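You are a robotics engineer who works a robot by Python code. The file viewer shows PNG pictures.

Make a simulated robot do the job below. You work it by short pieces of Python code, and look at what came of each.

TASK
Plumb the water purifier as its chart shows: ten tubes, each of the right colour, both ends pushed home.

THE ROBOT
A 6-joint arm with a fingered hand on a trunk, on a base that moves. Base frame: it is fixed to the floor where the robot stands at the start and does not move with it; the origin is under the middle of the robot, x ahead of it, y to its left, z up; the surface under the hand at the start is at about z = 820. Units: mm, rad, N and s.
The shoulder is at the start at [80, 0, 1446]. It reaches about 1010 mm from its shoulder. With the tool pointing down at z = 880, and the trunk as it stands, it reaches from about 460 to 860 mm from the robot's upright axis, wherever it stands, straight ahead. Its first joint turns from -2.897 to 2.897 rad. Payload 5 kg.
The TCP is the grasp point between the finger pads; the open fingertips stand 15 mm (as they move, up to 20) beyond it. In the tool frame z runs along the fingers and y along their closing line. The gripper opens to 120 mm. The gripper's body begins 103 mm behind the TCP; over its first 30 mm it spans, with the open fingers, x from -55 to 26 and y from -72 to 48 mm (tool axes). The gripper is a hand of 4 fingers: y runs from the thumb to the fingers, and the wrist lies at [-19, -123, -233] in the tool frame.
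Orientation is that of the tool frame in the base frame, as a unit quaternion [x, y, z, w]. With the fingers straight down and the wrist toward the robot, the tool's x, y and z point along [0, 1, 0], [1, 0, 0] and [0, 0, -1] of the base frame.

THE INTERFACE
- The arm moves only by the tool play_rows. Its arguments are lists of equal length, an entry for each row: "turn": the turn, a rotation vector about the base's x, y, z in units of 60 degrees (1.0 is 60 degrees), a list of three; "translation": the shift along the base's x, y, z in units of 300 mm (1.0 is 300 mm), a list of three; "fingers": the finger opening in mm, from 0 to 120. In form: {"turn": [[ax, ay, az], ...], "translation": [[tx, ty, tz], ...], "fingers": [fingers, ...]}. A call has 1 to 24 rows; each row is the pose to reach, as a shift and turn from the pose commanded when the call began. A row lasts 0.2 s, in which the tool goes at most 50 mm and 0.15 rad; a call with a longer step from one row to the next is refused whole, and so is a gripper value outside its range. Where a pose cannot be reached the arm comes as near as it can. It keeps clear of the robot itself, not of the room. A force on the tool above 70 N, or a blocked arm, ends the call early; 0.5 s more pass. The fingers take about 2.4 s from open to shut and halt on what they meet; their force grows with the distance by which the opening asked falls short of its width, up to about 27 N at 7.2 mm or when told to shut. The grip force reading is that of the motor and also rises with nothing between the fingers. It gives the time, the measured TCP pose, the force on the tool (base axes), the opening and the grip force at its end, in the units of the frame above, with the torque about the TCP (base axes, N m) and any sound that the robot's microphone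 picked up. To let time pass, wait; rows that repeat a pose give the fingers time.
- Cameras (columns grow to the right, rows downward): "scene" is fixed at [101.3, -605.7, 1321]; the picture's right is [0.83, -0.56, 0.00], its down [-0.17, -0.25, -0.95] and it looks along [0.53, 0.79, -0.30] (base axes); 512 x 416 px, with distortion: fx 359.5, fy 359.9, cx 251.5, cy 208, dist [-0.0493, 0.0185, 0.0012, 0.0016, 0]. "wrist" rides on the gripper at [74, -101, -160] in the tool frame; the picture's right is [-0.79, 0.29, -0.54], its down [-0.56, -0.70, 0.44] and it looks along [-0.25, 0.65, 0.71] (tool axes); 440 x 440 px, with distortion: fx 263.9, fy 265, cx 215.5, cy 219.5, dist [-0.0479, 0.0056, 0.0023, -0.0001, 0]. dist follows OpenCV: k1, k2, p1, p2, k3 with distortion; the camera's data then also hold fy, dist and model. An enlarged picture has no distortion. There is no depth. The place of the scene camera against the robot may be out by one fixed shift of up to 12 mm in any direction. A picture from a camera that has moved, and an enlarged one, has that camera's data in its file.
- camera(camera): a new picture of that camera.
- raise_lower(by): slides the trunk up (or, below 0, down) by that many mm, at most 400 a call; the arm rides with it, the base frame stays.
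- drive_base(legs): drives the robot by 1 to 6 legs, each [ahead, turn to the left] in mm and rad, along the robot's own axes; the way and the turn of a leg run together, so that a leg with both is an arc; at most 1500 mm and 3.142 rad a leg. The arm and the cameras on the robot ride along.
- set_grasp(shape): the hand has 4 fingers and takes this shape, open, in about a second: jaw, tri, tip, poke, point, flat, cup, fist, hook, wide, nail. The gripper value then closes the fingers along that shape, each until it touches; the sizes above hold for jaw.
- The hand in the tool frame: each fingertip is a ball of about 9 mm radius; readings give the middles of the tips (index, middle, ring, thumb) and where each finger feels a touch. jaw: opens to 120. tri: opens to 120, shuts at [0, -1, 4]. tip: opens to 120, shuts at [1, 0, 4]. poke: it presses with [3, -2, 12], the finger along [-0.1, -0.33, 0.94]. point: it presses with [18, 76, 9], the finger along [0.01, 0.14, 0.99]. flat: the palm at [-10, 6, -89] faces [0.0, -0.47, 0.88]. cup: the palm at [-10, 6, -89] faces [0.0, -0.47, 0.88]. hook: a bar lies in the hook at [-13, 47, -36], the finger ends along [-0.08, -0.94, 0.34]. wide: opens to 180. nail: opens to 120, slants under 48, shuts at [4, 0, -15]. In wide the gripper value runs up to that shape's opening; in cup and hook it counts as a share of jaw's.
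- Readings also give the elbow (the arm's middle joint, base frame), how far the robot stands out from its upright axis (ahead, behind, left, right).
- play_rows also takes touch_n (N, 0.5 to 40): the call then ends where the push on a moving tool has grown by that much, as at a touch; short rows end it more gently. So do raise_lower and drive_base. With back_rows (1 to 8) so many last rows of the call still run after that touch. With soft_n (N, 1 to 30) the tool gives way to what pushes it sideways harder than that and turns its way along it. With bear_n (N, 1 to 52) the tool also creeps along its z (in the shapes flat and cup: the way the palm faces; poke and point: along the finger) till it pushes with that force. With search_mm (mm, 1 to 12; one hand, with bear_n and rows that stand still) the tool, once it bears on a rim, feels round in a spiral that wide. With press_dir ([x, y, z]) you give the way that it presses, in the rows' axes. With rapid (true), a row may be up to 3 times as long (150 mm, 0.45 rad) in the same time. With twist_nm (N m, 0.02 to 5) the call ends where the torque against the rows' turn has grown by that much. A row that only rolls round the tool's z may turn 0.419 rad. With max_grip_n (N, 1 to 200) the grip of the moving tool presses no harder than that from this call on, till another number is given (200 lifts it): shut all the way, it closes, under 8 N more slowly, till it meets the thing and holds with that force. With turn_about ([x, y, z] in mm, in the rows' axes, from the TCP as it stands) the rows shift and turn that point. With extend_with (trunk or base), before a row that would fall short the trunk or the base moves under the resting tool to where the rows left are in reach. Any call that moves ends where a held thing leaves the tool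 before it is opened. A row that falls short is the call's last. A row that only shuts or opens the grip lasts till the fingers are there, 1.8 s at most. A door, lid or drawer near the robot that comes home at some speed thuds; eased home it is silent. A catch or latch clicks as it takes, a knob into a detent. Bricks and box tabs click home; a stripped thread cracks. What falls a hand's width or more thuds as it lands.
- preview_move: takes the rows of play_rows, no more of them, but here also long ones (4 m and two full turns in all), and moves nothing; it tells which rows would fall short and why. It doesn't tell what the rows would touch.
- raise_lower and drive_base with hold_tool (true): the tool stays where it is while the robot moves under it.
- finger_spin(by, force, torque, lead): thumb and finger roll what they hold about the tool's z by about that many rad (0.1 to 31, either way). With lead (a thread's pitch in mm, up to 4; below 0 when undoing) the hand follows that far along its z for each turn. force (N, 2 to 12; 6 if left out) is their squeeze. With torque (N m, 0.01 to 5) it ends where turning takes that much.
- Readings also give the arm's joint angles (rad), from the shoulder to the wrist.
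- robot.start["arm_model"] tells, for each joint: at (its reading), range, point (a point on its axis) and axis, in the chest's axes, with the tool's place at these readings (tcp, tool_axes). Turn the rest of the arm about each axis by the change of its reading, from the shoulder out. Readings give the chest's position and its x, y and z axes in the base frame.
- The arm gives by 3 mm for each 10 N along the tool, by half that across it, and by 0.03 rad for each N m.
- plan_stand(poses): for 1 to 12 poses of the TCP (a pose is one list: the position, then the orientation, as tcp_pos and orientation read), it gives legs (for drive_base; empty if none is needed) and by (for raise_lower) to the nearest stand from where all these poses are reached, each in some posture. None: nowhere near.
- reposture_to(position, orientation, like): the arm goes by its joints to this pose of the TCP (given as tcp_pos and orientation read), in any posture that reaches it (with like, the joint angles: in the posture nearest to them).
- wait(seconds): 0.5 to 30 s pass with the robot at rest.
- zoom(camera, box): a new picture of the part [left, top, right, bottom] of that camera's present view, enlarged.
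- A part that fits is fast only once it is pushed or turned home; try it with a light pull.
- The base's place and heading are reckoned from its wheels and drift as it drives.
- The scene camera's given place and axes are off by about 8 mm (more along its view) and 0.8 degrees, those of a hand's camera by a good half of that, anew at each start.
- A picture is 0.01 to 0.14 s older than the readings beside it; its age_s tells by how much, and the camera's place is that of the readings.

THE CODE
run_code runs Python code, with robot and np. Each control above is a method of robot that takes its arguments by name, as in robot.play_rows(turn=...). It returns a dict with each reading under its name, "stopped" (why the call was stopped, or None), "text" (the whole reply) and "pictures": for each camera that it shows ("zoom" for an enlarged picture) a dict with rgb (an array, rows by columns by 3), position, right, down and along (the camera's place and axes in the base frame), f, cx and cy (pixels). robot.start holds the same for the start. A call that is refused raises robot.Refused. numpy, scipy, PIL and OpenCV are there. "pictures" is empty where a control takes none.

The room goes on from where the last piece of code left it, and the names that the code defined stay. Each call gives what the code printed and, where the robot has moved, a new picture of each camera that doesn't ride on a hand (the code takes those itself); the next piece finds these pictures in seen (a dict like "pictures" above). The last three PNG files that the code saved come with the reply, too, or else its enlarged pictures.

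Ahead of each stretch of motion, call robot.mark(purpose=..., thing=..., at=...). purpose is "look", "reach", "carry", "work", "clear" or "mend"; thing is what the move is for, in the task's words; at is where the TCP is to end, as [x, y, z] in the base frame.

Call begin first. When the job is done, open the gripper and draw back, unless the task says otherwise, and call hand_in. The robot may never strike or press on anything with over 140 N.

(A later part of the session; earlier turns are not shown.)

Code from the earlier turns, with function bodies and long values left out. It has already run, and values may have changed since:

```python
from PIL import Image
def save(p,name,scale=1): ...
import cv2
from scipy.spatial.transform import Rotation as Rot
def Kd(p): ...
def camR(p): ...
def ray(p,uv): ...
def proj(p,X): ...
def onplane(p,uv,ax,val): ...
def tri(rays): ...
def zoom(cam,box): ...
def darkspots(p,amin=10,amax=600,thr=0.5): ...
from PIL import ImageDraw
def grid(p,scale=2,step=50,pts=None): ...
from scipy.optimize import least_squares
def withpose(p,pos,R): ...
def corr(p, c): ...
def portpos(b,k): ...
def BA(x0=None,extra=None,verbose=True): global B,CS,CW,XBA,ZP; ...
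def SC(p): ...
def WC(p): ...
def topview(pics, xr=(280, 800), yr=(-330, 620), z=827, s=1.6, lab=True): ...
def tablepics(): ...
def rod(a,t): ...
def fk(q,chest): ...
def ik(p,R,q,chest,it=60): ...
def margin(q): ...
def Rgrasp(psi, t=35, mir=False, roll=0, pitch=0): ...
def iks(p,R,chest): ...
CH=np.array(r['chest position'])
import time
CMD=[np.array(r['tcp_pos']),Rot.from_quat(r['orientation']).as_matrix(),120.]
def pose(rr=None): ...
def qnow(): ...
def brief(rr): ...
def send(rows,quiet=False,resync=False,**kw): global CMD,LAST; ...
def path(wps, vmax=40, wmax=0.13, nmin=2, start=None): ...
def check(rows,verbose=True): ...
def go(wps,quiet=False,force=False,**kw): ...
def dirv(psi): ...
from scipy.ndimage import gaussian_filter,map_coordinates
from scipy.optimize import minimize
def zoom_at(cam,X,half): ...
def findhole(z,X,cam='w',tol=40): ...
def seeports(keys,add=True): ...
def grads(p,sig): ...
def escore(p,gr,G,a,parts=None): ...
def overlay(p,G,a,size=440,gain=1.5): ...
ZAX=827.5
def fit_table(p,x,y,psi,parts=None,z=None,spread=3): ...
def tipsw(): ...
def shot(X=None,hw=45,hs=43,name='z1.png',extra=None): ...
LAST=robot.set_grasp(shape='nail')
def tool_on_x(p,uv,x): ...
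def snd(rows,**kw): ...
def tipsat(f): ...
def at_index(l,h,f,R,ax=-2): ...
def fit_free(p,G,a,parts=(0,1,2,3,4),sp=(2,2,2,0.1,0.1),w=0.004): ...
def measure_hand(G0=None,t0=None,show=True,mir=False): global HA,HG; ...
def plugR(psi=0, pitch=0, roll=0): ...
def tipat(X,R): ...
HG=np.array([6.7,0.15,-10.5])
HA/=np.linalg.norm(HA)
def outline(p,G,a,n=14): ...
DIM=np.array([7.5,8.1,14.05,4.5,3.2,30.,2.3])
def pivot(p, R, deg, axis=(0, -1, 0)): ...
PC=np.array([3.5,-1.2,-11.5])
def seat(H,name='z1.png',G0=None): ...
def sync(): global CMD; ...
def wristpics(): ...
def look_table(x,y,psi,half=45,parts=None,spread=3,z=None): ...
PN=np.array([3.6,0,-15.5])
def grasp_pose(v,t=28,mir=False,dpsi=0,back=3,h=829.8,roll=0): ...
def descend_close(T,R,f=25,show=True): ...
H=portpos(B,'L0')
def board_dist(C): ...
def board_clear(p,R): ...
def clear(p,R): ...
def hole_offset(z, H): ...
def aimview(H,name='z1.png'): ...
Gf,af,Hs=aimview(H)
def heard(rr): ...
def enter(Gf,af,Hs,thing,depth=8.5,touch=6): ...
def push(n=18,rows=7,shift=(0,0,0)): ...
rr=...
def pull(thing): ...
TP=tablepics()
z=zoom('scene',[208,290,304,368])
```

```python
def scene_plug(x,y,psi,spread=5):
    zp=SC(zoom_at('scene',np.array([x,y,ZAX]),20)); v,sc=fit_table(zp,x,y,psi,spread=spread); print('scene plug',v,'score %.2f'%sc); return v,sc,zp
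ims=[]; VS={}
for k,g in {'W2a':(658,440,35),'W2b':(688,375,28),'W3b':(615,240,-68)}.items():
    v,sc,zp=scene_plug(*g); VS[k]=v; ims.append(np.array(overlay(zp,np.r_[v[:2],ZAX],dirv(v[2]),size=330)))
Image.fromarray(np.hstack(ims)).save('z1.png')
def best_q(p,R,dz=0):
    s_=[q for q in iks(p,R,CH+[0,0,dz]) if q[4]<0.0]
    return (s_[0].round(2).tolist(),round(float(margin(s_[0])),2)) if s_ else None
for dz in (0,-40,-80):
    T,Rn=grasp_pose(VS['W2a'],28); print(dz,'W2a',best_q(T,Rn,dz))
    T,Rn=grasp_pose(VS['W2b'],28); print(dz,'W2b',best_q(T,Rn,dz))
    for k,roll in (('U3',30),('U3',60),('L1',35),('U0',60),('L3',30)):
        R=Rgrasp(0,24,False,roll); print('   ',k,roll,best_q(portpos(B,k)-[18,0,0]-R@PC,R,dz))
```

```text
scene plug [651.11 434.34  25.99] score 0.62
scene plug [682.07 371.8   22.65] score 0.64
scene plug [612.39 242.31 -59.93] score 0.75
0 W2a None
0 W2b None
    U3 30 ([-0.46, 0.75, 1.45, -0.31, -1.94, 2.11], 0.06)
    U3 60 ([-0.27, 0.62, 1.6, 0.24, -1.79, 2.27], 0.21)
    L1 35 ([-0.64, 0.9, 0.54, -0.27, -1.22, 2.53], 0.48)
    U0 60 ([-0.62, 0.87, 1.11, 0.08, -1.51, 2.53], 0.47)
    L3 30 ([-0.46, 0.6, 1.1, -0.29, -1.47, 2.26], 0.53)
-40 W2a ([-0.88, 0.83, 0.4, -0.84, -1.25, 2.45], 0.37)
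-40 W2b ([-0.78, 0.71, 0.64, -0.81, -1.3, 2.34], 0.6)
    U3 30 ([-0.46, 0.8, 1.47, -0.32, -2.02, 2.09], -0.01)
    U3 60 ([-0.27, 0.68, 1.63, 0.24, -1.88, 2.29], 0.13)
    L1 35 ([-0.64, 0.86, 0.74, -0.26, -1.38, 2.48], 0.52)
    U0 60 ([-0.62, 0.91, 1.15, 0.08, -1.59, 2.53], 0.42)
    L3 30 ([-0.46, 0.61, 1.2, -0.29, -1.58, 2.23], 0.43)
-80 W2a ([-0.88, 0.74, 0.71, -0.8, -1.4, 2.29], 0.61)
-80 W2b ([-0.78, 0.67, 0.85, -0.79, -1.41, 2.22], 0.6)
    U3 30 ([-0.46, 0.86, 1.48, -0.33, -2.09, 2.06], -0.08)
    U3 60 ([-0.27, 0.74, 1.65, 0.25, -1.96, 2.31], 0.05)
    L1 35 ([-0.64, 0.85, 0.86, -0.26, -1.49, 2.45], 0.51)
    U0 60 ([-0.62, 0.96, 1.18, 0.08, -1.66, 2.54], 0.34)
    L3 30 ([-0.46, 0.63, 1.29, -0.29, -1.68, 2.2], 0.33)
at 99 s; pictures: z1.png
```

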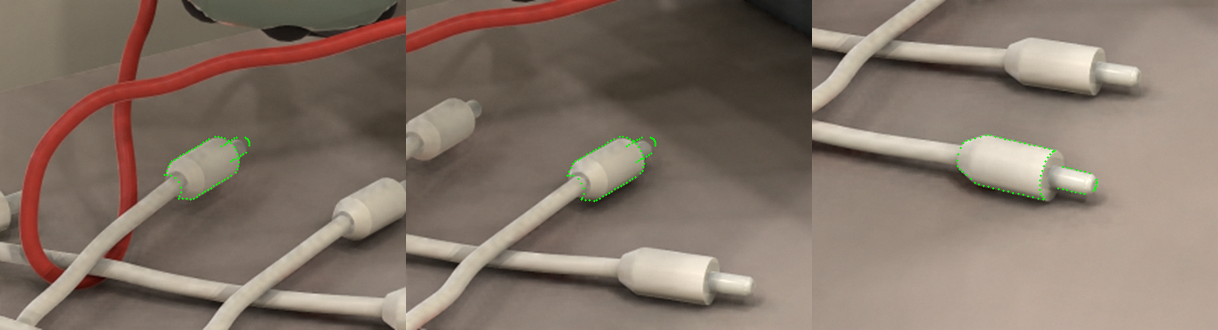

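```python
def zaxis(pit): 
    t=np.radians(abs(pit)); return 820+7.5*np.cos(t)+(16 if pit<0 else 8)*np.sin(t)
def axv(psi,pit): return dirv(psi)*np.cos(np.radians(pit))+[0,0,np.sin(np.radians(pit))]
def GA(v): 
    pit=v[3] if len(v)>3 else 0; return np.array([v[0],v[1],zaxis(pit)]),axv(v[2],pit)
def fit_table(p,x,y,psi,parts=None,z=None,spread=3,pit=0,spit=4):
    best=None; sc_=p['f']/np.linalg.norm(np.array(p['position'])-[x,y,827]); g1=grads(p,max(0.6*sc_,2)); g2=grads(p,max(0.25*sc_,1.2)); rng=np.random.default_rng(0)
    f=lambda v,gr:-escore(p,gr,*GA(v),parts)+0.004*(v[3]/spit)**2/2
    c=np.array([x,y,psi,pit])+np.vstack([np.zeros(4),rng.normal(size=(500,4))*[spread,spread,spread*1.8,spit*0.7]])
    c=c[np.argsort([f(v,g1) for v in c])[:4]]
    for v in c:
        for gr in (g1,g2): o=minimize(f,v,args=(gr,),method='Nelder-Mead',options=dict(initial_simplex=v+np.vstack([np.zeros(4),np.diag([.8,.8,2,-2])]),xatol=.02,fatol=1e-4)); v=o.x
        if best is None or o.fun<best.fun: best=o
    return best.x,-best.fun
def look_table(x,y,psi,pit=0,half=45,parts=None,spread=3,name='z1.png'):
    zp=WC(zoom_at('wrist',np.array([x,y,ZAX])+6*dirv(psi),half)); v,sc=fit_table(zp,x,y,psi,parts,None,spread,pit); print('plug',v,'score %.2f'%sc)
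    wc=robot.camera(camera='wrist')['pictures']['wrist']
    if name: Image.fromarray(np.hstack([np.array(overlay(zp,*GA(v))),np.clip(wc['rgb']*1.5,0,255).astype('uint8')])).save(name)
    return v,sc,zp
def scene_plug(x,y,psi,spread=5):
    zp=SC(zoom_at('scene',np.array([x,y,ZAX]),20)); v,sc=fit_table(zp,x,y,psi,spread=spread,spit=6); print('scene plug',v,'score %.2f'%sc); return v,sc,zp
v,sc,zp=scene_plug(651,434,28)
def release(thing,f=26,back=2):
    robot.mark(purpose='clear',thing=thing,at=(pose()[0]+pose()[1]@[0,0,-25]).tolist())
    F=np.array(LAST['wrist_force']); rr=snd([(CMD[0]+F*0.4,CMD[1],f)],quiet=True); sync()
def trunk(by):
    global LAST
    LAST=robot.raise_lower(by=by); brief(LAST); sync()
def pinchat(X,R): return np.array(X,float)-R@PN
T,Rn=grasp_pose(v,28)
release('red tube plug in MAINS DRAIN')
robot.mark(purpose='reach',thing='white tube plug',at=T.tolist())
p0=CMD[0].copy(); R0_=CMD[1]; R1=Rgrasp(8,28,False,45); lat=np.cross(dirv(v[2]),[0,0,1])
go([(p0+R0_@[0,0,-24]+[-4,0,0],R0_,26),(pinchat([700,440,915],R1),R1,26),(T+[0,0,82]-6*dirv(v[2])+12*lat,Rn,25)],vmax=30,wmax=0.135); sync()
trunk(-50)
v,sc,zp=look_table(*v,spread=4)
```

```text
scene plug [651.   434.1   26.22  -0.52] score 0.57
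rows 15 ik True joint margin 0.58 max dq 0.15 q [-0.87  0.69  0.81 -0.79 -1.41  2.24] clear table/board/wall [30.  8. 96.]
t 103.2 {'stopped': None, 'tcp_pos': [651.3, 421.1, 896.2], 'wrist_force': [-0.4, -0.1, 0.3], 'ft_torque': [0.02, 0.0, -0.02], 'finger_gap': 25.9, 'grasp_force': 0.0} tips [3.8, 21.7, -14.8] [2.7, -22.8, -16.1]
   joints allow a turn about the tool's z of: [0.524, -1.571]
t 104.3 {'stopped': None, 'tcp_pos': [651.0, 420.9, 846.6], 'wrist_force': [1.2, 0.2, 2.2], 'ft_torque': [-0.05, 0.0, 0.05], 'finger_gap': 25.9, 'grasp_force': 0.0} tips [3.8, 21.7, -14.8] [2.7, -22.8, -16.1]
plug [647.89 423.04  35.56  -5.5 ] score 0.45
at 105 s; pictures: scene, z1.png
```

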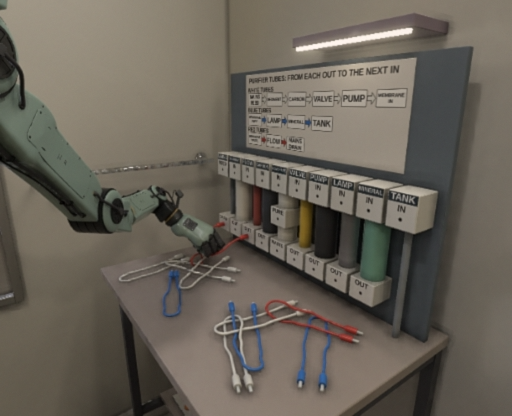

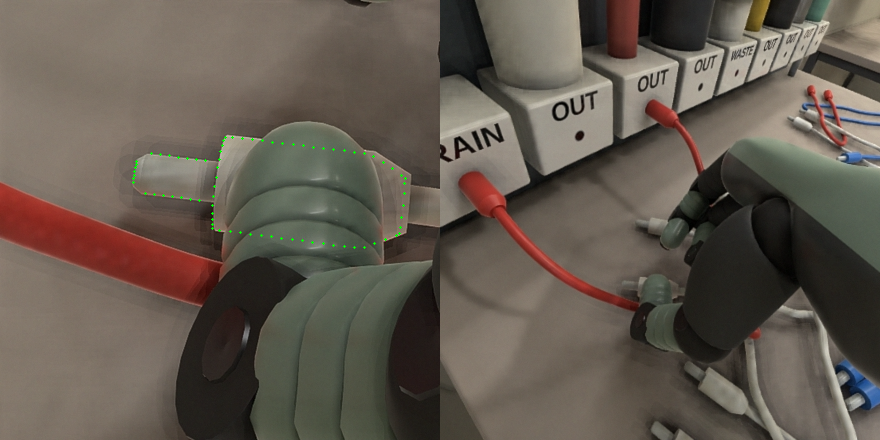

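```python
z=zoom('scene',[165,215,255,288]); a=np.array(Image.fromarray(np.clip(z['rgb']*1.4,0,255).astype('uint8')).resize((812,660),Image.BICUBIC))
z=zoom('wrist',[130,230,330,430]); b=np.array(Image.fromarray(np.clip(z['rgb']*1.5,0,255).astype('uint8')).resize((660,660),Image.BICUBIC))
Image.fromarray(np.hstack([a,b])).save('z1.png'); print(LAST['text'])
```

```text
time: 104.3
tcp_pos: [651.0, 420.9, 846.6]
orientation: [0.945, 0.22, 0.235, -0.054]
wrist_force: [1.2, 0.2, 2.2]
ft_torque: [-0.05, 0.0, 0.05]
finger_gap: 25.9
grasp_force: 0.0
shape: nail
fingertips: [[3.8, 21.7, -14.8], [-12.1, -4.0, -56.2], [-33.0, -9.9, -65.4], [2.7, -22.8, -16.1]]
joint angles: [-0.866, 0.686, 0.0, 0.812, -0.789, -1.417, 2.241]
elbow: [265.4, 218.0, 1106.2]
trunk travel left (down, up): [-675.0, 165.0]
robot x, y, heading: [-0.5, 0.0, -0.003]
stands out: [677.0, 296.0, 538.0, 338.0]
chest position: [-0.7, -0.5, 1397.3]
chest axes: [[1.0, 0.0, 0.0001], [0.0, 1.0, 0.0], [-0.0001, 0.0, 1.0]]
at 105 s; pictures: z1.png
```

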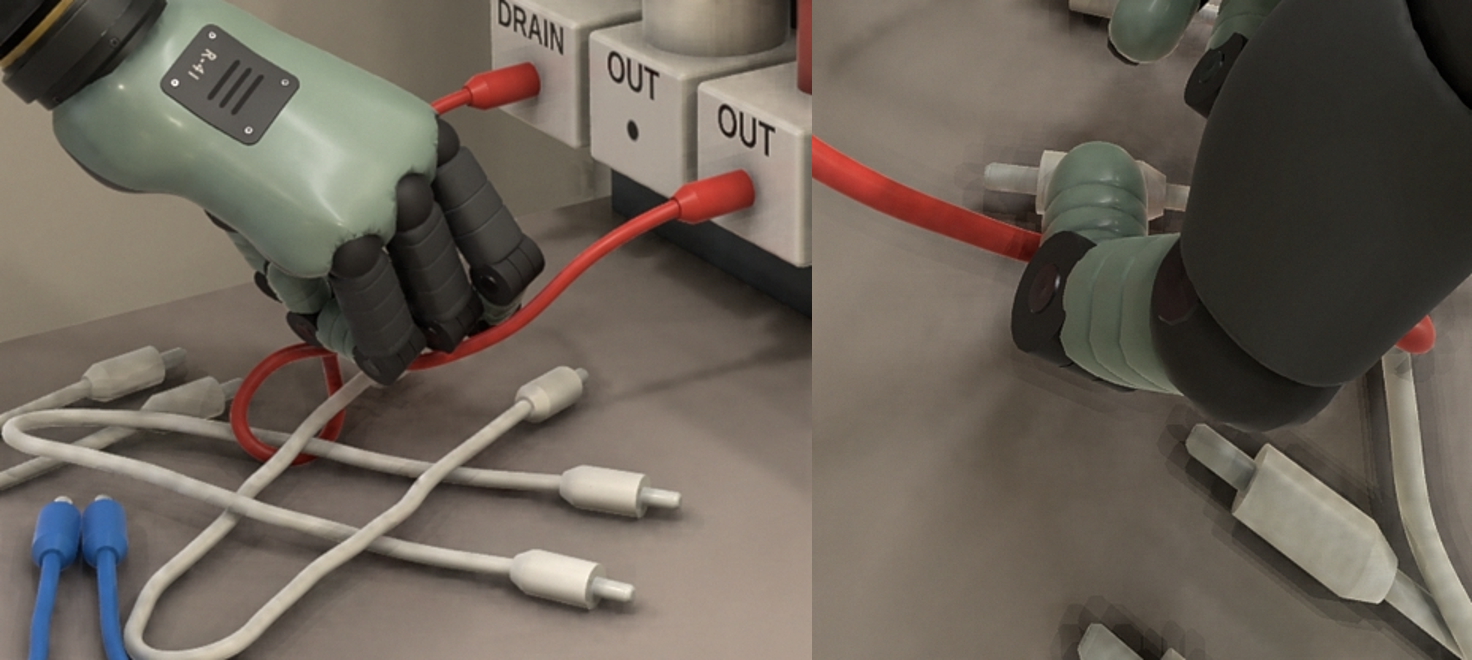

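```python
def grasp_pose(v,t=28,mir=False,dpsi=0,back=3.5,h=None,roll=0):
    G,a=GA(v); R=Rgrasp(v[2]+dpsi,t,mir,roll); X=G-back*a; X[2]=max(829.8,X[2]+1.5) if h is None else h
    return X-R@PN,R
T,Rn=grasp_pose(v,15,dpsi=-2)
robot.mark(purpose='reach',thing='white tube plug',at=T.tolist())
rr=go([(T+[0,0,20],Rn,25),(T+[0,0,1],Rn,25)],vmax=10,wmax=0.08); print(tipsw())
v2,sc,zp=look_table(*v,spread=3)
```

```text
rows 8 ik True joint margin 0.51 max dq 0.06 q [-0.84  0.81  0.54 -0.71 -1.36  2.07] clear table/board/wall [ 4. 66. 92.]
t 107.2 {'stopped': None, 'tcp_pos': [647.8, 422.1, 820.1], 'wrist_force': [3.9, 1.0, 7.9], 'ft_torque': [-0.02, 0.11, -0.04], 'finger_gap': 25.9, 'grasp_force': 0.1} tips [3.8, 21.7, -14.8] [3.3, -21.2, -17.1]
   joints allow a turn about the tool's z of: [0.0, -2.967]
[[659.57 403.87 835.38]
 [635.02 439.07 837.46]]
plug [650.44 426.66  34.59  -9.91] score 0.77
at 108 s; pictures: scene, z1.png
```

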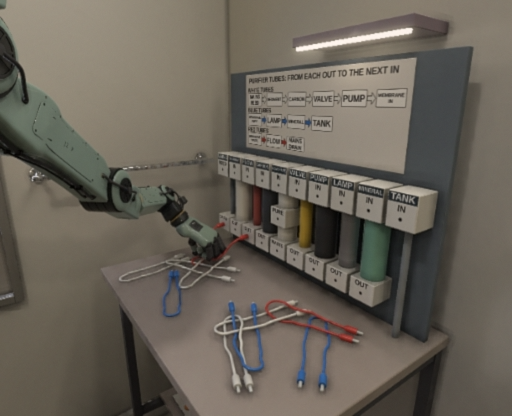

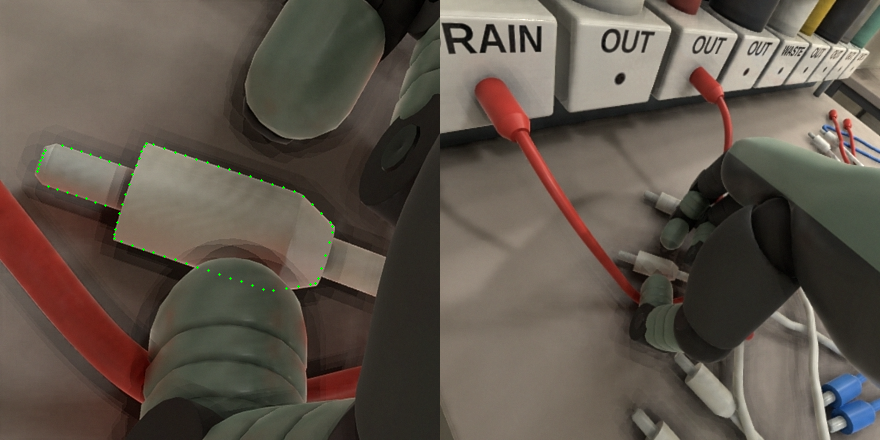

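```python
v=v2; a_=dirv(v[2]); lat=np.cross(a_,[0,0,1])
R1=Rgrasp(v[2]-1,15,False,6); X=CMD[0]+CMD[1]@PN+2*a_-2*lat+[0,0,-2.2]
rr=snd([(X-R1@PN,R1,25)]*2+[(X-R1@PN,R1,0)]*2,max_grip_n=5); print(tipsw())
zw,Gf,af=measure_hand([6.5,0,-11],25); overlay(zw,Gf,af).save('z1.png')
```

```text
t 110.0 {'stopped': None, 'tcp_pos': [646.1, 425.7, 818.1], 'wrist_force': [2.3, 0.8, 5.1], 'ft_torque': [-0.09, 0.05, 0.01], 'finger_gap': 8.1, 'grasp_force': 5.1} tips [5.9, 10.6, -14.7] [3.7, -17.2, -17.0]
   mean force: [2.68, 0.64, 6.94] | touch: [[4.8, 4.0, -13.2], -, -, [4.3, -10.9, -14.1]] | joints allow a turn about the tool's z of: [0.175, -2.967]
[[654.51 416.6  832.58]
 [636.99 437.91 837.24]]
in hand G [ 7.14 -1.84 -9.57] t 24.0 yaw 0.1 score 0.80 | world tip [673.81 445.54 824.58] axis [ 0.81  0.56 -0.16]
at 110 s; pictures: scene, z1.png
```

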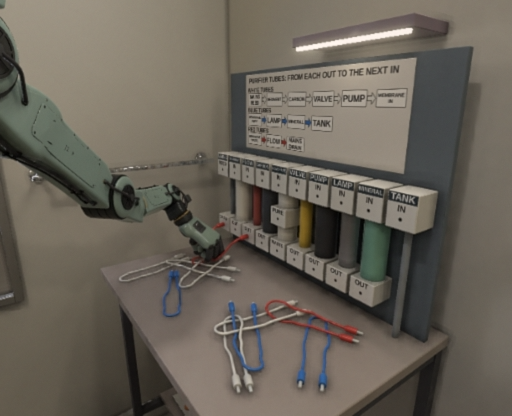

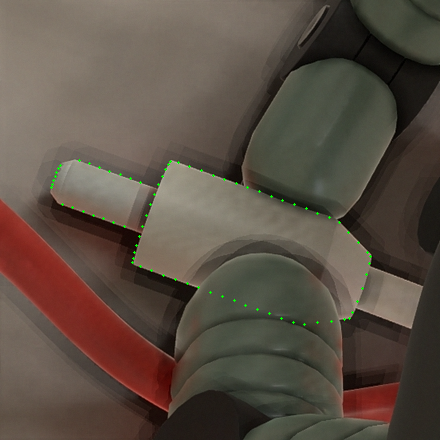

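```python
H=portpos(B,'U3')
robot.mark(purpose='carry',thing='white tube to CARBON IN',at=(H-[35,0,10]).tolist())
p0=CMD[0].copy(); R0_=CMD[1]
rr=snd([(p0+[0,0,dz],R0_,0) for dz in (5,12,22,34,46)],max_grip_n=9); sync()
trunk(50)
zw,Gf,af=measure_hand()
def tableshot(box=(150,205,280,311)):
    z=zoom('scene',box); return np.array(Image.fromarray(np.clip(z['rgb']*1.4,0,255).astype('uint8')).resize((812,660),Image.BICUBIC))
Image.fromarray(np.hstack([np.array(overlay(zw,Gf,af,size=660)),tableshot()])).save('z1.png')
```

```text
t 111.7 {'stopped': None, 'tcp_pos': [645.4, 425.5, 858.2], 'wrist_force': [-0.4, 0.8, 0.2], 'ft_torque': [0.0, -0.03, -0.02], 'finger_gap': 6.3, 'grasp_force': 8.8} tips [5.0, 10.9, -13.8] [2.8, -17.6, -17.6]
   touch: [[4.0, 5.3, -12.6], -, -, [3.2, -10.1, -14.0]] | joints allow a turn about the tool's z of: [0.349, -3.142]
t 113.2 {'stopped': None, 'tcp_pos': [645.3, 426.5, 908.6], 'wrist_force': [1.1, -0.5, -1.1], 'ft_torque': [0.03, -0.02, -0.05], 'finger_gap': 6.0, 'grasp_force': 9.0} tips [5.0, 9.3, -13.9] [2.8, -17.6, -17.6]
   touch: [[1.7, 3.9, -9.8], -, -, [3.4, -10.2, -10.4]]
in hand G [ 7.73 -2.16 -7.24] t 23.2 yaw 8.1 score 0.44 | world tip [675.79 443.85 913.1 ] axis [ 0.88  0.44 -0.16]
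at 113 s; pictures: scene, z1.png
```

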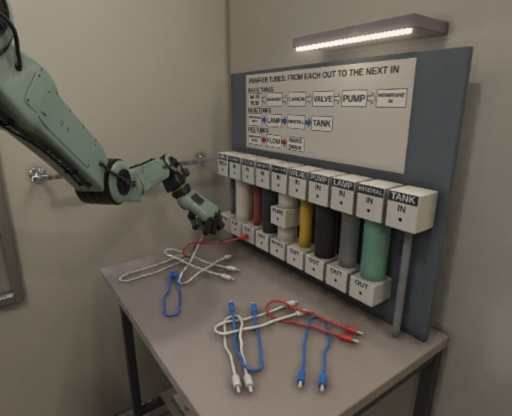

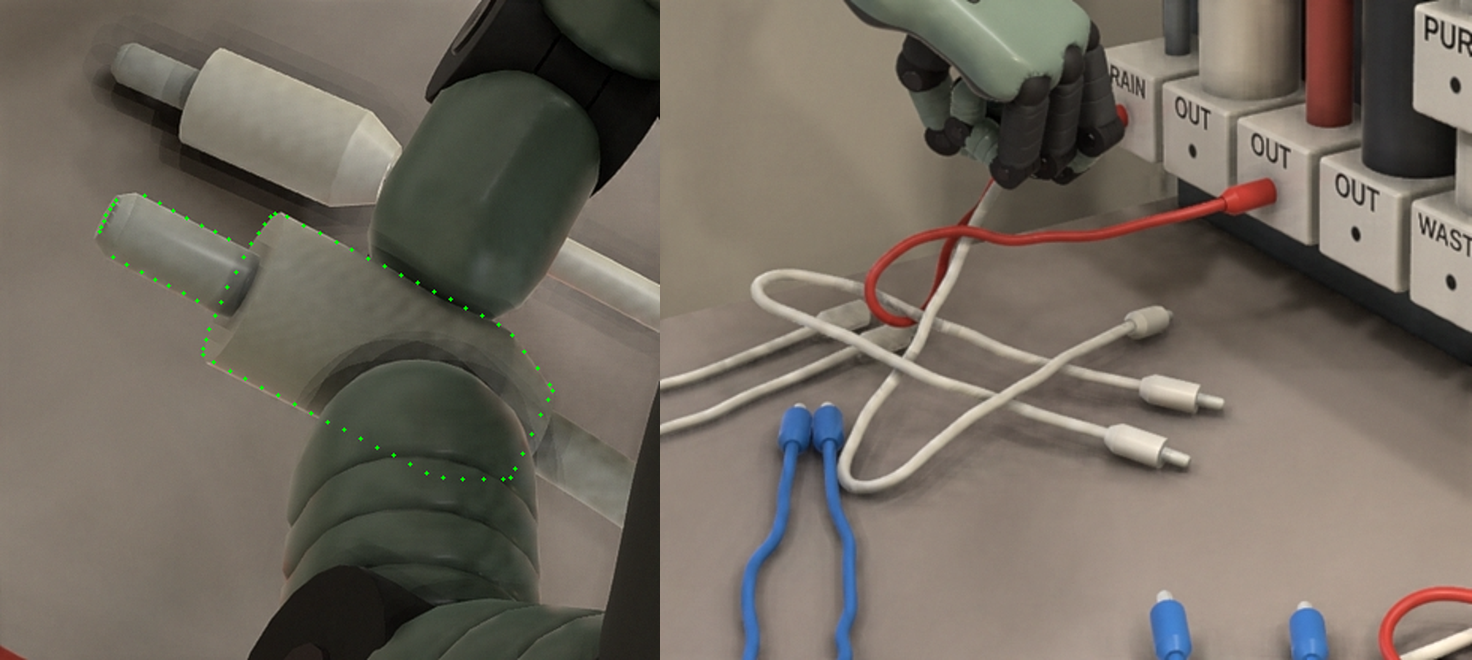

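```python
def hdir(t,yaw,mir=False):
    t,yaw=np.radians([t,yaw]); return np.array([np.cos(t)*np.cos(yaw)*(-1 if mir else 1),np.sin(yaw),np.sin(t)*np.cos(yaw)])
def outline(p,G,a,n=14):
    r,c0,c1,rc,rs,tp,rt=DIM
    a=a/np.linalg.norm(a); c=np.array(p['position'])-G; s0=c@a; e1=c-s0*a; D=np.linalg.norm(e1); e1/=D; e2=np.cross(a,e1)
    segs=[]; ring=lambda s,rad,th,sg=1:G+s*a+rad*(sg*np.cos(th)[:,None]*e1+np.sin(th)[:,None]*e2)
    for (s1,r1),(s2,r2),m,pid in (((-c1+.5,rc+(r-rc)*.5/(c1-c0)),(-c0-.5,r-(r-rc)*.5/(c1-c0)),n//3,0),((-c0+1,r),(15,r),n,1),((19,rs),(tp-2,rs),n//2,2)):
        for sg in (1,-1):
            ss=np.linspace(s1,s2,m); rr=np.linspace(r1,r2,m); ca=rr/D
            segs.append((G+ss[:,None]*a+rr[:,None]*(ca[:,None]*e1+sg*np.sqrt(1-ca**2)[:,None]*e2),pid))
    segs.append((ring(16,r,np.linspace(-1.3,1.3,n)),3))
    segs.append((ring(tp,rt,np.linspace(-0.8,0.8,n//2),1 if s0<tp else -1),4))
    segs.append((ring(-c1,rc,np.linspace(-1.3,1.3,n//2)),5))
    allp=proj(p,np.vstack([s for s,_ in segs])); U=[];N=[];I=[];i=0
    for s,pid in segs:
        u=allp[i:i+len(s)]; i+=len(s); t=np.gradient(u,axis=0); t/=np.linalg.norm(t,axis=1)[:,None]+1e-9
        U.append(u);N.append(np.c_[t[:,1],-t[:,0]]);I+= [pid]*len(s)
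    return np.vstack(U),np.vstack(N),np.array(I),np.vstack([s for s,_ in segs])
def escore(p,gr,G,a,parts=None):
    U,N,I,_=outline(p,G,a)
    if parts is not None: k=np.isin(I,parts); U=U[k];N=N[k]
    v=np.array([map_coordinates(gr[0][...,c],[U[:,1],U[:,0]],order=1)*N[:,0]+map_coordinates(gr[1][...,c],[U[:,1],U[:,0]],order=1)*N[:,1] for c in range(3)])
    return np.tanh(np.linalg.norm(v,axis=0)/ESAT).mean()
ESAT=0.08
def measure_hand(G0=None,t0=None,wide=True,mir=None):
    global HG,HA
    p_,R_=pose(); G0=HG if G0 is None else np.array(G0,float); mir=(HA[0]<0) if mir is None and t0 is None else bool(mir)
    a0=HA if t0 is None else hdir(t0,0,mir); t0=np.degrees(np.arctan2(a0[2],abs(a0[0]))); y0=np.degrees(np.arcsin(a0[1]))
    zw=WC(zoom_at('wrist',p_+R_@(G0+8*a0),42)); res=[]
    for dt in ((0,-13,-26) if wide else (0,)):
        Gf,af,sc=fit_free(zw,p_+R_@G0,R_@hdir(t0+dt,y0,mir),parts=(0,1,2,3,4,5),sp=(3,2,3,0.1,0.14),w=0.002); res.append((sc,Gf,af))
    sc,Gf,af=max(res,key=lambda x:x[0]); HG=R_.T@(Gf-p_); HA=R_.T@af
    print('in hand G',HG,'t %.1f yaw %.1f'%(np.degrees(np.arctan2(HA[2],abs(HA[0]))),np.degrees(np.arcsin(HA[1]))),'scores',[round(float(x[0]),2) for x in res],'| world tip',Gf+30*af,'axis',af)
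    return zw,Gf,af
zw,Gf,af=measure_hand([7,-2,-9],10); overlay(zw,Gf,af).save('z1.png')
```

```text
in hand G [ 6.48 -0.86 -5.52] t 13.0 yaw 1.3 scores [0.7, 0.66, 0.53] | world tip [674.62 445.27 916.64] axis [0.85 0.53 0.03]
at 113 s; pictures: z1.png
```

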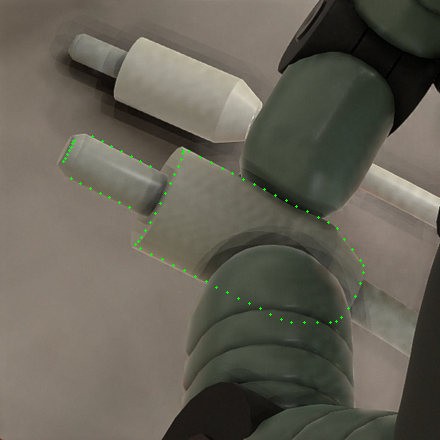

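```python
def outline(p,G,a,n=14):
    r,c0,c1,rc,rs,tp,rt=DIM
    a=a/np.linalg.norm(a); c=np.array(p['position'])-G; s0=c@a; e1=c-s0*a; D=np.linalg.norm(e1); e1/=D; e2=np.cross(a,e1)
    segs=[]; ring=lambda s,rad,th,sg=1:G+s*a+rad*(sg*np.cos(th)[:,None]*e1+np.sin(th)[:,None]*e2)
    for (s1,r1),(s2,r2),m,pid in (((-c1+.5,rc+(r-rc)*.5/(c1-c0)),(-c0-.5,r-(r-rc)*.5/(c1-c0)),n//3,0),((-c0+1,r),(15,r),n,1),((20,rs),(tp-2,rs),n//2,2)):
        for sg in (1,-1):
            ss=np.linspace(s1,s2,m); rr=np.linspace(r1,r2,m); ca=rr/D
            segs.append((G+ss[:,None]*a+rr[:,None]*(ca[:,None]*e1+sg*np.sqrt(1-ca**2)[:,None]*e2),pid))
    segs.append((ring(16,r,np.linspace(-1.3,1.3,n)),3))
    for k in (1,-1): segs.append((ring(16,r,k*np.linspace(0.55,1.3,5),-1 if s0>16 else 1),3))
    segs.append((ring(tp,rt,np.linspace(-0.8,0.8,n//2),1 if s0<tp else -1),4))
    segs.append((ring(-c1,rc,np.linspace(-1.3,1.3,n//2)),5))
    allp=proj(p,np.vstack([s for s,_ in segs])); U=[];N=[];I=[];i=0
    for s,pid in segs:
        u=allp[i:i+len(s)]; i+=len(s); t=np.gradient(u,axis=0); t/=np.linalg.norm(t,axis=1)[:,None]+1e-9
        U.append(u);N.append(np.c_[t[:,1],-t[:,0]]);I+= [pid]*len(s)
    return np.vstack(U),np.vstack(N),np.array(I),np.vstack([s for s,_ in segs])
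zw,Gf,af=measure_hand([7,-2,-7],14)
def enh(p):
    g=np.asarray(p['rgb']).astype('uint8'); l=cv2.cvtColor(g,cv2.COLOR_RGB2LAB); l[...,0]=cv2.createCLAHE(4,(4,4)).apply(l[...,0]); return cv2.cvtColor(l,cv2.COLOR_LAB2RGB)
im=np.hstack([np.array(overlay(zw,Gf,af)),enh(zw)]); Image.fromarray(im).resize((1320,660),Image.BICUBIC).save('z1.png')
```

```text
in hand G [ 6.44  0.5  -3.5 ] t 10.4 yaw -0.5 scores [0.69, 0.69, 0.56] | world tip [675.13 445.25 915.97] axis [0.83 0.56 0.08]
at 113 s; pictures: z1.png
```

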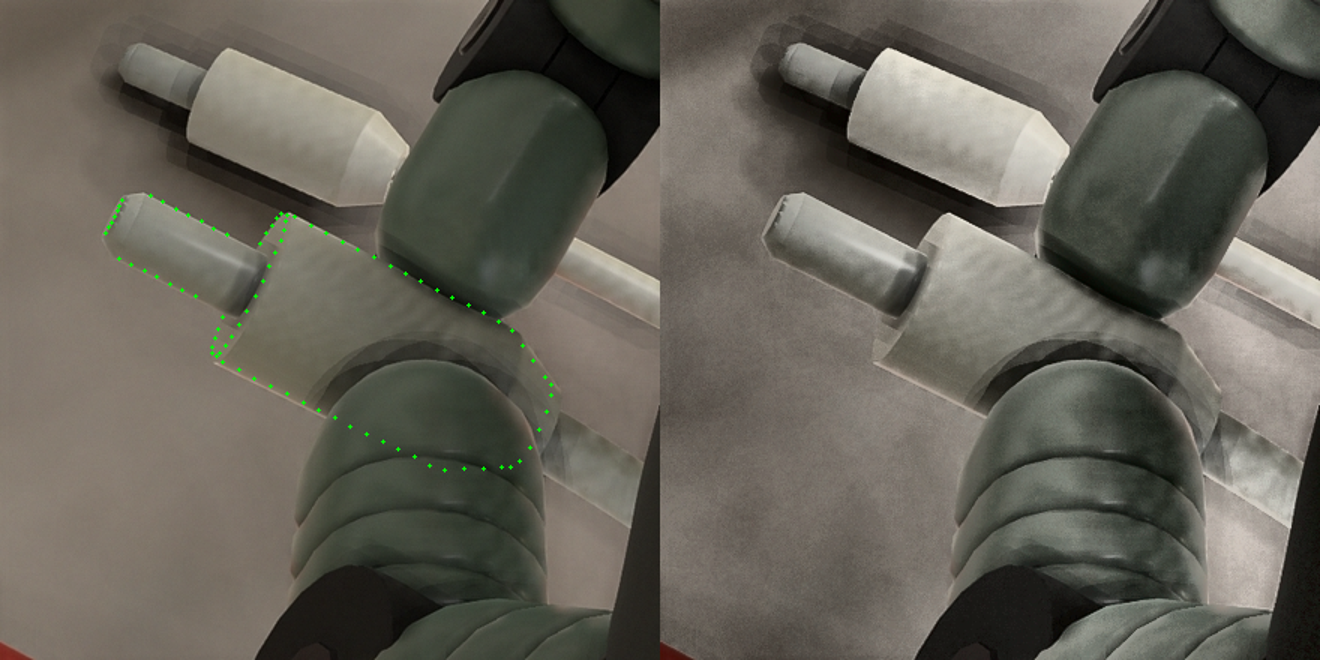

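```python
def fingermask(p):
    im=cv2.GaussianBlur(np.asarray(p['rgb']).astype('float32'),(0,0),2); R,G,Bc=im[...,0],im[...,1],im[...,2]
    m=((G-R>0.065*G)&(G-Bc>0.04*G))|(im.max(2)<42)
    m=cv2.morphologyEx(m.astype('uint8'),cv2.MORPH_OPEN,np.ones((9,9),'uint8'))
    return cv2.dilate(m,np.ones((9,9),'uint8'))>0
def refine(p,G,a,parts=(0,1,2,3,4,5),prior=None,Ws=(9,6,4,3,3),verbose=False):
    gr=grads(p,1.2); fm=fingermask(p); Hh,Ww=fm.shape
    e1=np.cross([0,0,1],a); e1/=np.linalg.norm(e1); e2=np.cross(a,e1); G0,a0=G.copy(),a.copy()
    def un(v): b=a0+v[3]*e1+v[4]*e2; return G0+v[:3],b/np.linalg.norm(b)
    v=np.zeros(5); sc_=p['f']/np.linalg.norm(np.array(p['position'])-G)/7
    for W in Ws:
        U,N,I,_=outline(p,*un(v),n=30); ss=np.arange(-W*sc_,W*sc_+.01,0.25)
        P=U[:,None,:]+ss[None,:,None]*N[:,None,:]
        g=np.linalg.norm([map_coordinates(gr[0][...,c],[P[...,1],P[...,0]],order=1)*N[:,:1]+map_coordinates(gr[1][...,c],[P[...,1],P[...,0]],order=1)*N[:,1:] for c in range(3)],axis=0)
        pk=np.zeros_like(g,bool); pk[:,1:-1]=(g[:,1:-1]>=g[:,:-2])&(g[:,1:-1]>g[:,2:])
        j=np.argmax(g*pk*np.exp(-0.5*(ss/(0.8*W*sc_))**2),1); k=np.arange(len(U)); Q=P[k,j]; w=np.tanh(g[k,j]*pk[k,j]/0.05)
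        ui=np.clip(U.round().astype(int),0,[Ww-1,Hh-1]); w=w*~fm[ui[:,1],ui[:,0]]*np.isin(I,parts)*((U>2)&(U<[Ww-3,Hh-3])).all(1)
        def res(x):
            G_,a_=un(x); r=w*np.einsum('ij,ij->i',outline(p,G_,a_,n=30)[0]-Q,N)
            return np.r_[r,x[:3]/6,x[3:]/0.15,prior(G_,a_) if prior else []]
        s=least_squares(res,v,loss='cauchy',f_scale=0.8,x_scale=[1,1,1,.03,.03]); v=s.x
    r=s.fun[:len(U)]; good=(w>0.5)&(np.abs(r)<1.2*w)
    return (*un(v),int(good.sum()),int((w>0).sum()))
def measure_hand(G0=None,t0=None,wide=True,mir=None):
    global HG,HA
    p_,R_=pose(); G0=HG if G0 is None else np.array(G0,float); mir=(HA[0]<0) if mir is None and t0 is None else bool(mir)
    a0=HA if t0 is None else hdir(t0,0,mir); t0=np.degrees(np.arctan2(a0[2],abs(a0[0]))); y0=np.degrees(np.arcsin(a0[1]))
    zw=WC(zoom_at('wrist',p_+R_@(G0+8*a0),42)); res=[]; cam=np.array(zw['position'])
    for dt in ((0,-13,-26) if wide else (0,)):
        Gf,af,sc=fit_free(zw,p_+R_@G0,R_@hdir(t0+dt,y0,mir),parts=(0,1,2,3,4,5),sp=(3,2,3,0.1,0.14),w=0.003)
        for k in (1,0.97):
            G2,a2,ng,n=refine(zw,cam+(Gf-cam)*k,af); res.append((ng,n,G2,a2))
    res.sort(key=lambda x:-x[0]); ng,n,Gf,af=res[0]; HG=R_.T@(Gf-p_); HA=R_.T@af
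    ang=lambda a:'%.1f/%.1f'%(np.degrees(np.arctan2(a[2],abs(a[0]))),np.degrees(np.arcsin(a[1])))
    print('in hand G',HG,'t/yaw',ang(HA),'inliers %d/%d'%(ng,n),'others',[(x[0],ang(R_.T@x[3]),round(float((R_.T@(x[2]-p_))[2]),1)) for x in res[1:3]],'| tip',Gf+30*af,'axis',af)
    return zw,Gf,af
t_=time.time(); zw,Gf,af=measure_hand([7,-2,-8],14); print(time.time()-t_)
im=np.hstack([np.array(overlay(zw,Gf,af)),enh(zw)*(1-0.6*fingermask(zw)[...,None])]).astype('uint8'); Image.fromarray(im).resize((1320,660),Image.BICUBIC).save('z1.png')
```

```text
in hand G [ 6.87 -0.49 -4.94] t/yaw 11.1/0.0 inliers 92/125 others [(90, '11.2/0.1', -5.0), (89, '23.4/8.0', -6.6)] | tip [674.88 445.75 917.2 ] axis [0.83 0.55 0.07]
19.311555862426758
at 113 s; pictures: z1.png
```

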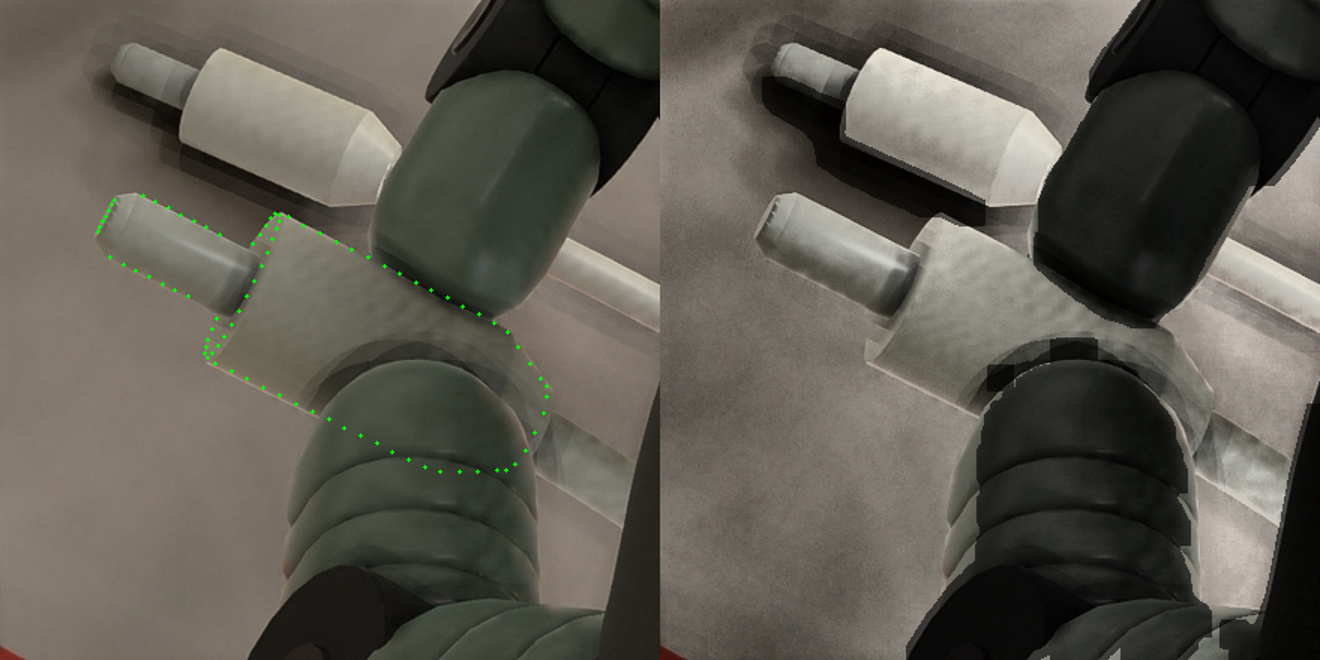

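```python
H=portpos(B,'U0'); ROLL=75; Ri=plugR(0,0,ROLL); Rm=plugR(18,12,50)
print('clear at home',np.round(clear(tipat(H+[14,0,0],Ri),Ri),1))
robot.mark(purpose='carry',thing='white tube to MAINS FEED',at=tipat(H,Ri).tolist())
go([(tipat([690,462,1000],Rm),Rm,0),(tipat(H-[30,0,8],Ri),Ri,0),(tipat(H-[12,0,0],Ri),Ri,0)],vmax=25,wmax=0.12,max_grip_n=12); sync()
Gf,af,Hs=aimview(H); Image.fromarray(tableshot((150,150,300,272))).save('z2.png')
```

```text
clear at home [234.8  10.7 129.3]
rows 15 ik True joint margin 0.47 max dq 0.10 q [-0.51  0.78  1.21  0.47 -1.5   2.33] clear table/board/wall [100.  37. 103.]
t 116.7 {'stopped': None, 'tcp_pos': [701.5, 497.3, 1111.2], 'wrist_force': [0.1, 0.1, -0.2], 'ft_torque': [0.0, -0.05, 0.0], 'finger_gap': 5.1, 'grasp_force': 12.1} tips [4.5, 10.2, -14.0] [3.1, -15.6, -16.0]
   touch: [[2.3, 3.7, -8.4], -, -, [3.9, -9.7, -9.5]] | joints allow a turn about the tool's z of: [1.047, -1.745]
in hand G [ 5.62  0.64 -5.28] t/yaw 12.8/-2.8 inliers 100/130 others [(96, '12.8/-2.8', -5.3), (95, '12.8/-2.8', -5.3)] | tip [ 735.95  492.23 1113.16] axis [1.   0.04 0.03]
hole offset [ 2.12 -1.1  -1.02] score 0.30 tip-hole [-15.4    2.08   2.3 ]
at 117 s; pictures: scene, z1.png, z2.png
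```

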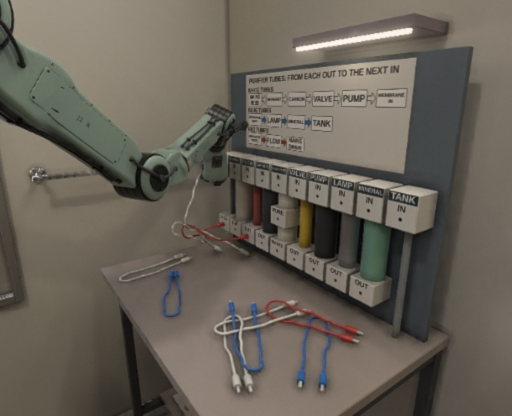

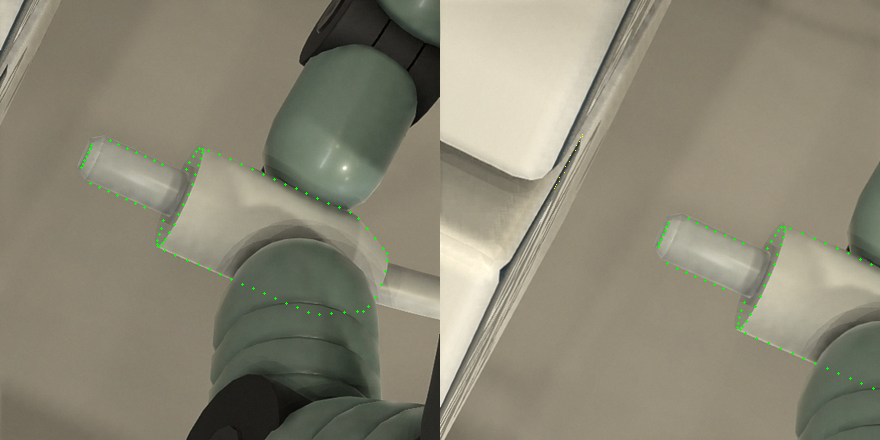

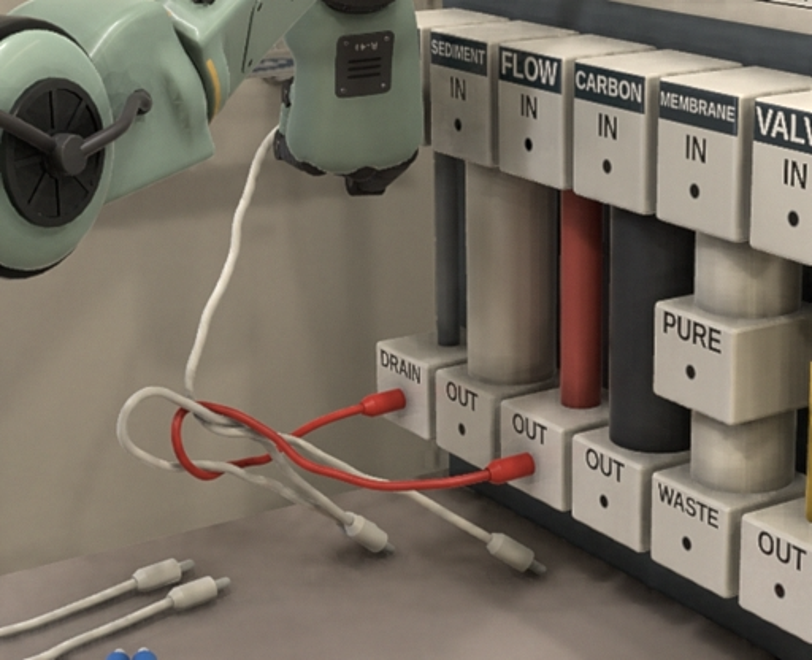

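```python
def enter(Gf,af,Hs,thing,depth=8.5,touch=6,square=True):
    # square the plug about its tip, put the tip on the hole's axis, slide in
    p_,R_=pose(); tip=Gf+30*af; d=Hs-tip
    ax=np.cross(af,[1,0,0]); Q=Rot.from_rotvec(ax if square else 0*ax).as_matrix()
    R1=Q@CMD[1]; p0=CMD[0]+(CMD[1]-R1)@(HG+30*HA)+d*[0,1,1]
    robot.mark(purpose='work',thing=thing,at=(p0+[d[0]+14,0,0]).tolist())
    xs=np.linspace(max(d[0]-5,d[0]*0.4),d[0]+depth,6)
    rr=snd([(p0+[x,0,0],R1,0) for x in xs],touch_n=touch)
    p_,R_=pose(); print('depth by hand %.1f'%((p_+R_@(HG+30*HA))[0]-Hs[0]),'tip-hole',p_+R_@(HG+30*HA)-Hs); return rr
Hs=H+[0.7,0,0]
rr=enter(Gf,af,Hs,'white tube into MAINS FEED')
if not rr['stopped']: rr=push()
def look_seat(name='z1.png'):
    zw=zoom_at('wrist',H-[14,0,0],45); Image.fromarray(np.hstack([np.clip(zw['rgb']*1.2,0,255).astype('uint8'),enh(zw)])).save(name)
look_seat()
```

```text
t 118.5 {'stopped': "stopped in row 6: the force on the tool changed by as much as was asked; the commanded pose now lies on the row's line, as far along as the tool got", 'tcp_pos': [716.4, 497.1, 1108.9], 'wrist_force': [-1.0, -0.4, -0.9], 'ft_torque': [-0.01, -0.05, -0.01], 'finger_gap': 5.1, 'grasp_force': 11.9} tips [4.5, 10.2, -14.0] [1.9, -15.9, -16.5]
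   touch: [[1.8, 4.8, -9.1], -, -, [3.5, -9.9, -9.0]] | joints allow a turn about the tool's z of: [0.873, -1.745] | stopped in row 6: the force on the tool changed by as much as was asked; the commanded pose now lies on the row's line, as far along as the tool got
depth by hand 0.8 tip-hole [ 0.76 -0.45 -2.04]
at 120 s; pictures: scene, z1.png
```

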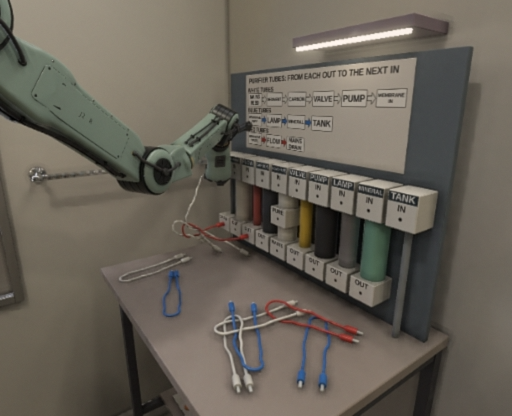

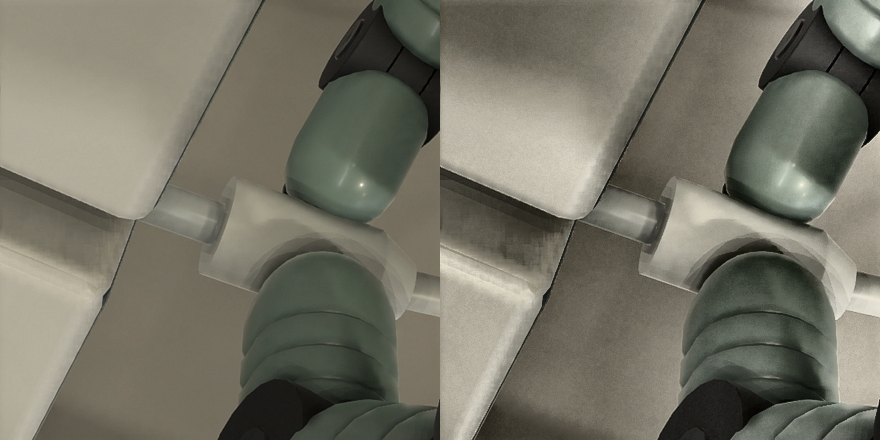

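```python
HA=hdir(12,-10)
zw,Gf,af=measure_hand(wide=False); print('tip-H',Gf+30*af-H,'G-H',Gf-H)
wc=WC(robot.camera(camera='wrist')['pictures']['wrist'])
pts=[portpos(B,k)+[0,dy,dz] for k in ('U0','U1') for dy in (-36,36) for dz in (74,)]
Image.fromarray(np.hstack([np.array(overlay(zw,Gf,af)),np.array(grid(wc,1,0,proj(wc,pts+[H])))])).save('z1.png')
```

```text
in hand G [ 5.97 -3.93 -9.12] t/yaw 25.4/-7.3 inliers 105/134 others [(64, '20.8/-10.2', -7.8)] | tip [ 749.57  495.2  1115.9 ] axis [0.97 0.23 0.02]
tip-H [0.35 3.94 4.03] G-H [-28.82  -3.02   3.33]
at 123 s; pictures: z1.png
```

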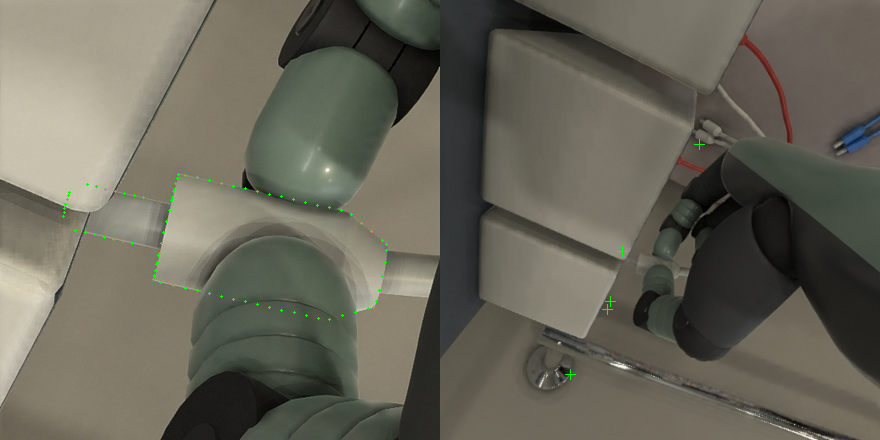

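```python
robot.mark(purpose='mend',thing='white tube at MAINS FEED',at=(pose()[0]-[35,0,0]).tolist())
sync(); go([(CMD[0]-[36,0,0],CMD[1],0)],vmax=18,max_grip_n=18); sync()
def measure_hand(G0=None,t0=None,wide=True,mir=None):
    global HG,HA
    p_,R_=pose(); G0=HG if G0 is None else np.array(G0,float); mir=(HA[0]<0) if mir is None and t0 is None else bool(mir)
    a0=HA if t0 is None else hdir(t0,0,mir); t0=np.degrees(np.arctan2(a0[2],abs(a0[0]))); y0=np.degrees(np.arcsin(a0[1]))
    zw=WC(zoom_at('wrist',p_+R_@(G0+8*a0),42)); res=[]; cam=np.array(zw['position'])
    Gf,af,sc=fit_free(zw,p_+R_@G0,R_@a0,parts=(0,1,2,3,4,5),sp=(3,2,3,0.16,0.2),w=0.003)
    vw=(Gf-cam)/np.linalg.norm(Gf-cam); ap=af-(af@vw)*vw; ap/=np.linalg.norm(ap); el=np.degrees(np.arcsin(af@vw))
    for e in sorted({round(el),-24,-16,-8,0,8}):   # same picture direction, different slopes along the sight line
        a1=ap*np.cos(np.radians(e))+vw*np.sin(np.radians(e))
        for k in (1,0.975):
            G2,a2,ng,n=refine(zw,cam+(Gf-cam)*k,a1); res.append((ng,n,G2,a2))
    res.sort(key=lambda x:-x[0]); ng,n,Gf,af=res[0]; HG=R_.T@(Gf-p_); HA=R_.T@af
    ang=lambda a:'%.1f/%.1f'%(np.degrees(np.arctan2(a[2],abs(a[0]))),np.degrees(np.arcsin(a[1])))
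    oth=[res[0]]
    for x in res[1:]:
        if all(np.linalg.norm(x[3]-o[3])>0.06 for o in oth): oth.append(x)
    print('in hand G',HG,'t/yaw',ang(HA),'inliers %d/%d'%(ng,n),'others',[(x[0],ang(R_.T@x[3]),round(float((R_.T@(x[2]-p_))[2]),1)) for x in oth[1:3]],'| tip',Gf+30*af,'axis',af)
    return zw,Gf,af
def aimview(H,name='z1.png'):
    zw,Gf,af=measure_hand()
    z=WC(zoom_at('wrist',H,37)); im=Image.fromarray(np.clip(z['rgb']*1.2,0,255).astype('uint8')); d=ImageDraw.Draw(im)
    off,sc=hole_offset(z,H)
    for u,v in proj(z,[H+off+3.9*np.array([0,np.cos(t),np.sin(t)]) for t in np.linspace(0,6.28,12)]): d.point([u,v],fill=(255,255,0))
    print('hole offset',off,'score %.2f'%sc,'tip-hole',Gf+30*af-H-off)
    Image.fromarray(np.hstack([np.array(overlay(zw,Gf,af,gain=1.2)),enh(zw),np.array(im)])).save(name); return Gf,af,H+off
HA=hdir(12,-10); HG=np.array([5.6,0,-6.])
Gf,af,Hs=aimview(H)
```

```text
rows 4 ik True joint margin 0.46 max dq 0.06 q [-0.53  0.73  1.3   0.45 -1.55  2.43] clear table/board/wall [234.  27. 129.]
t 123.9 {'stopped': None, 'tcp_pos': [683.2, 495.0, 1111.6], 'wrist_force': [0.4, 0.0, -0.6], 'ft_torque': [-0.04, -0.05, 0.0], 'finger_gap': 4.4, 'grasp_force': 18.1} tips [4.4, 9.6, -13.4] [3.9, -16.4, -17.7]
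   touch: [[2.1, 4.2, -7.6], -, -, [2.7, -10.2, -9.7]] | joints allow a turn about the tool's z of: [1.222, -1.745]
in hand G [ 3.81 -2.63 -7.32] t/yaw 27.9/-3.5 inliers 114/134 others [(66, '16.9/-9.0', -5.3), (55, '11.5/-11.8', -6.5)] | tip [ 714.38  495.6  1114.58] axis [ 0.97  0.25 -0.05]
hole offset [ 0.38 -1.46 -1.37] score 0.57 tip-hole [-35.22   5.79   4.07]
at 124 s; pictures: scene, z1.png
```

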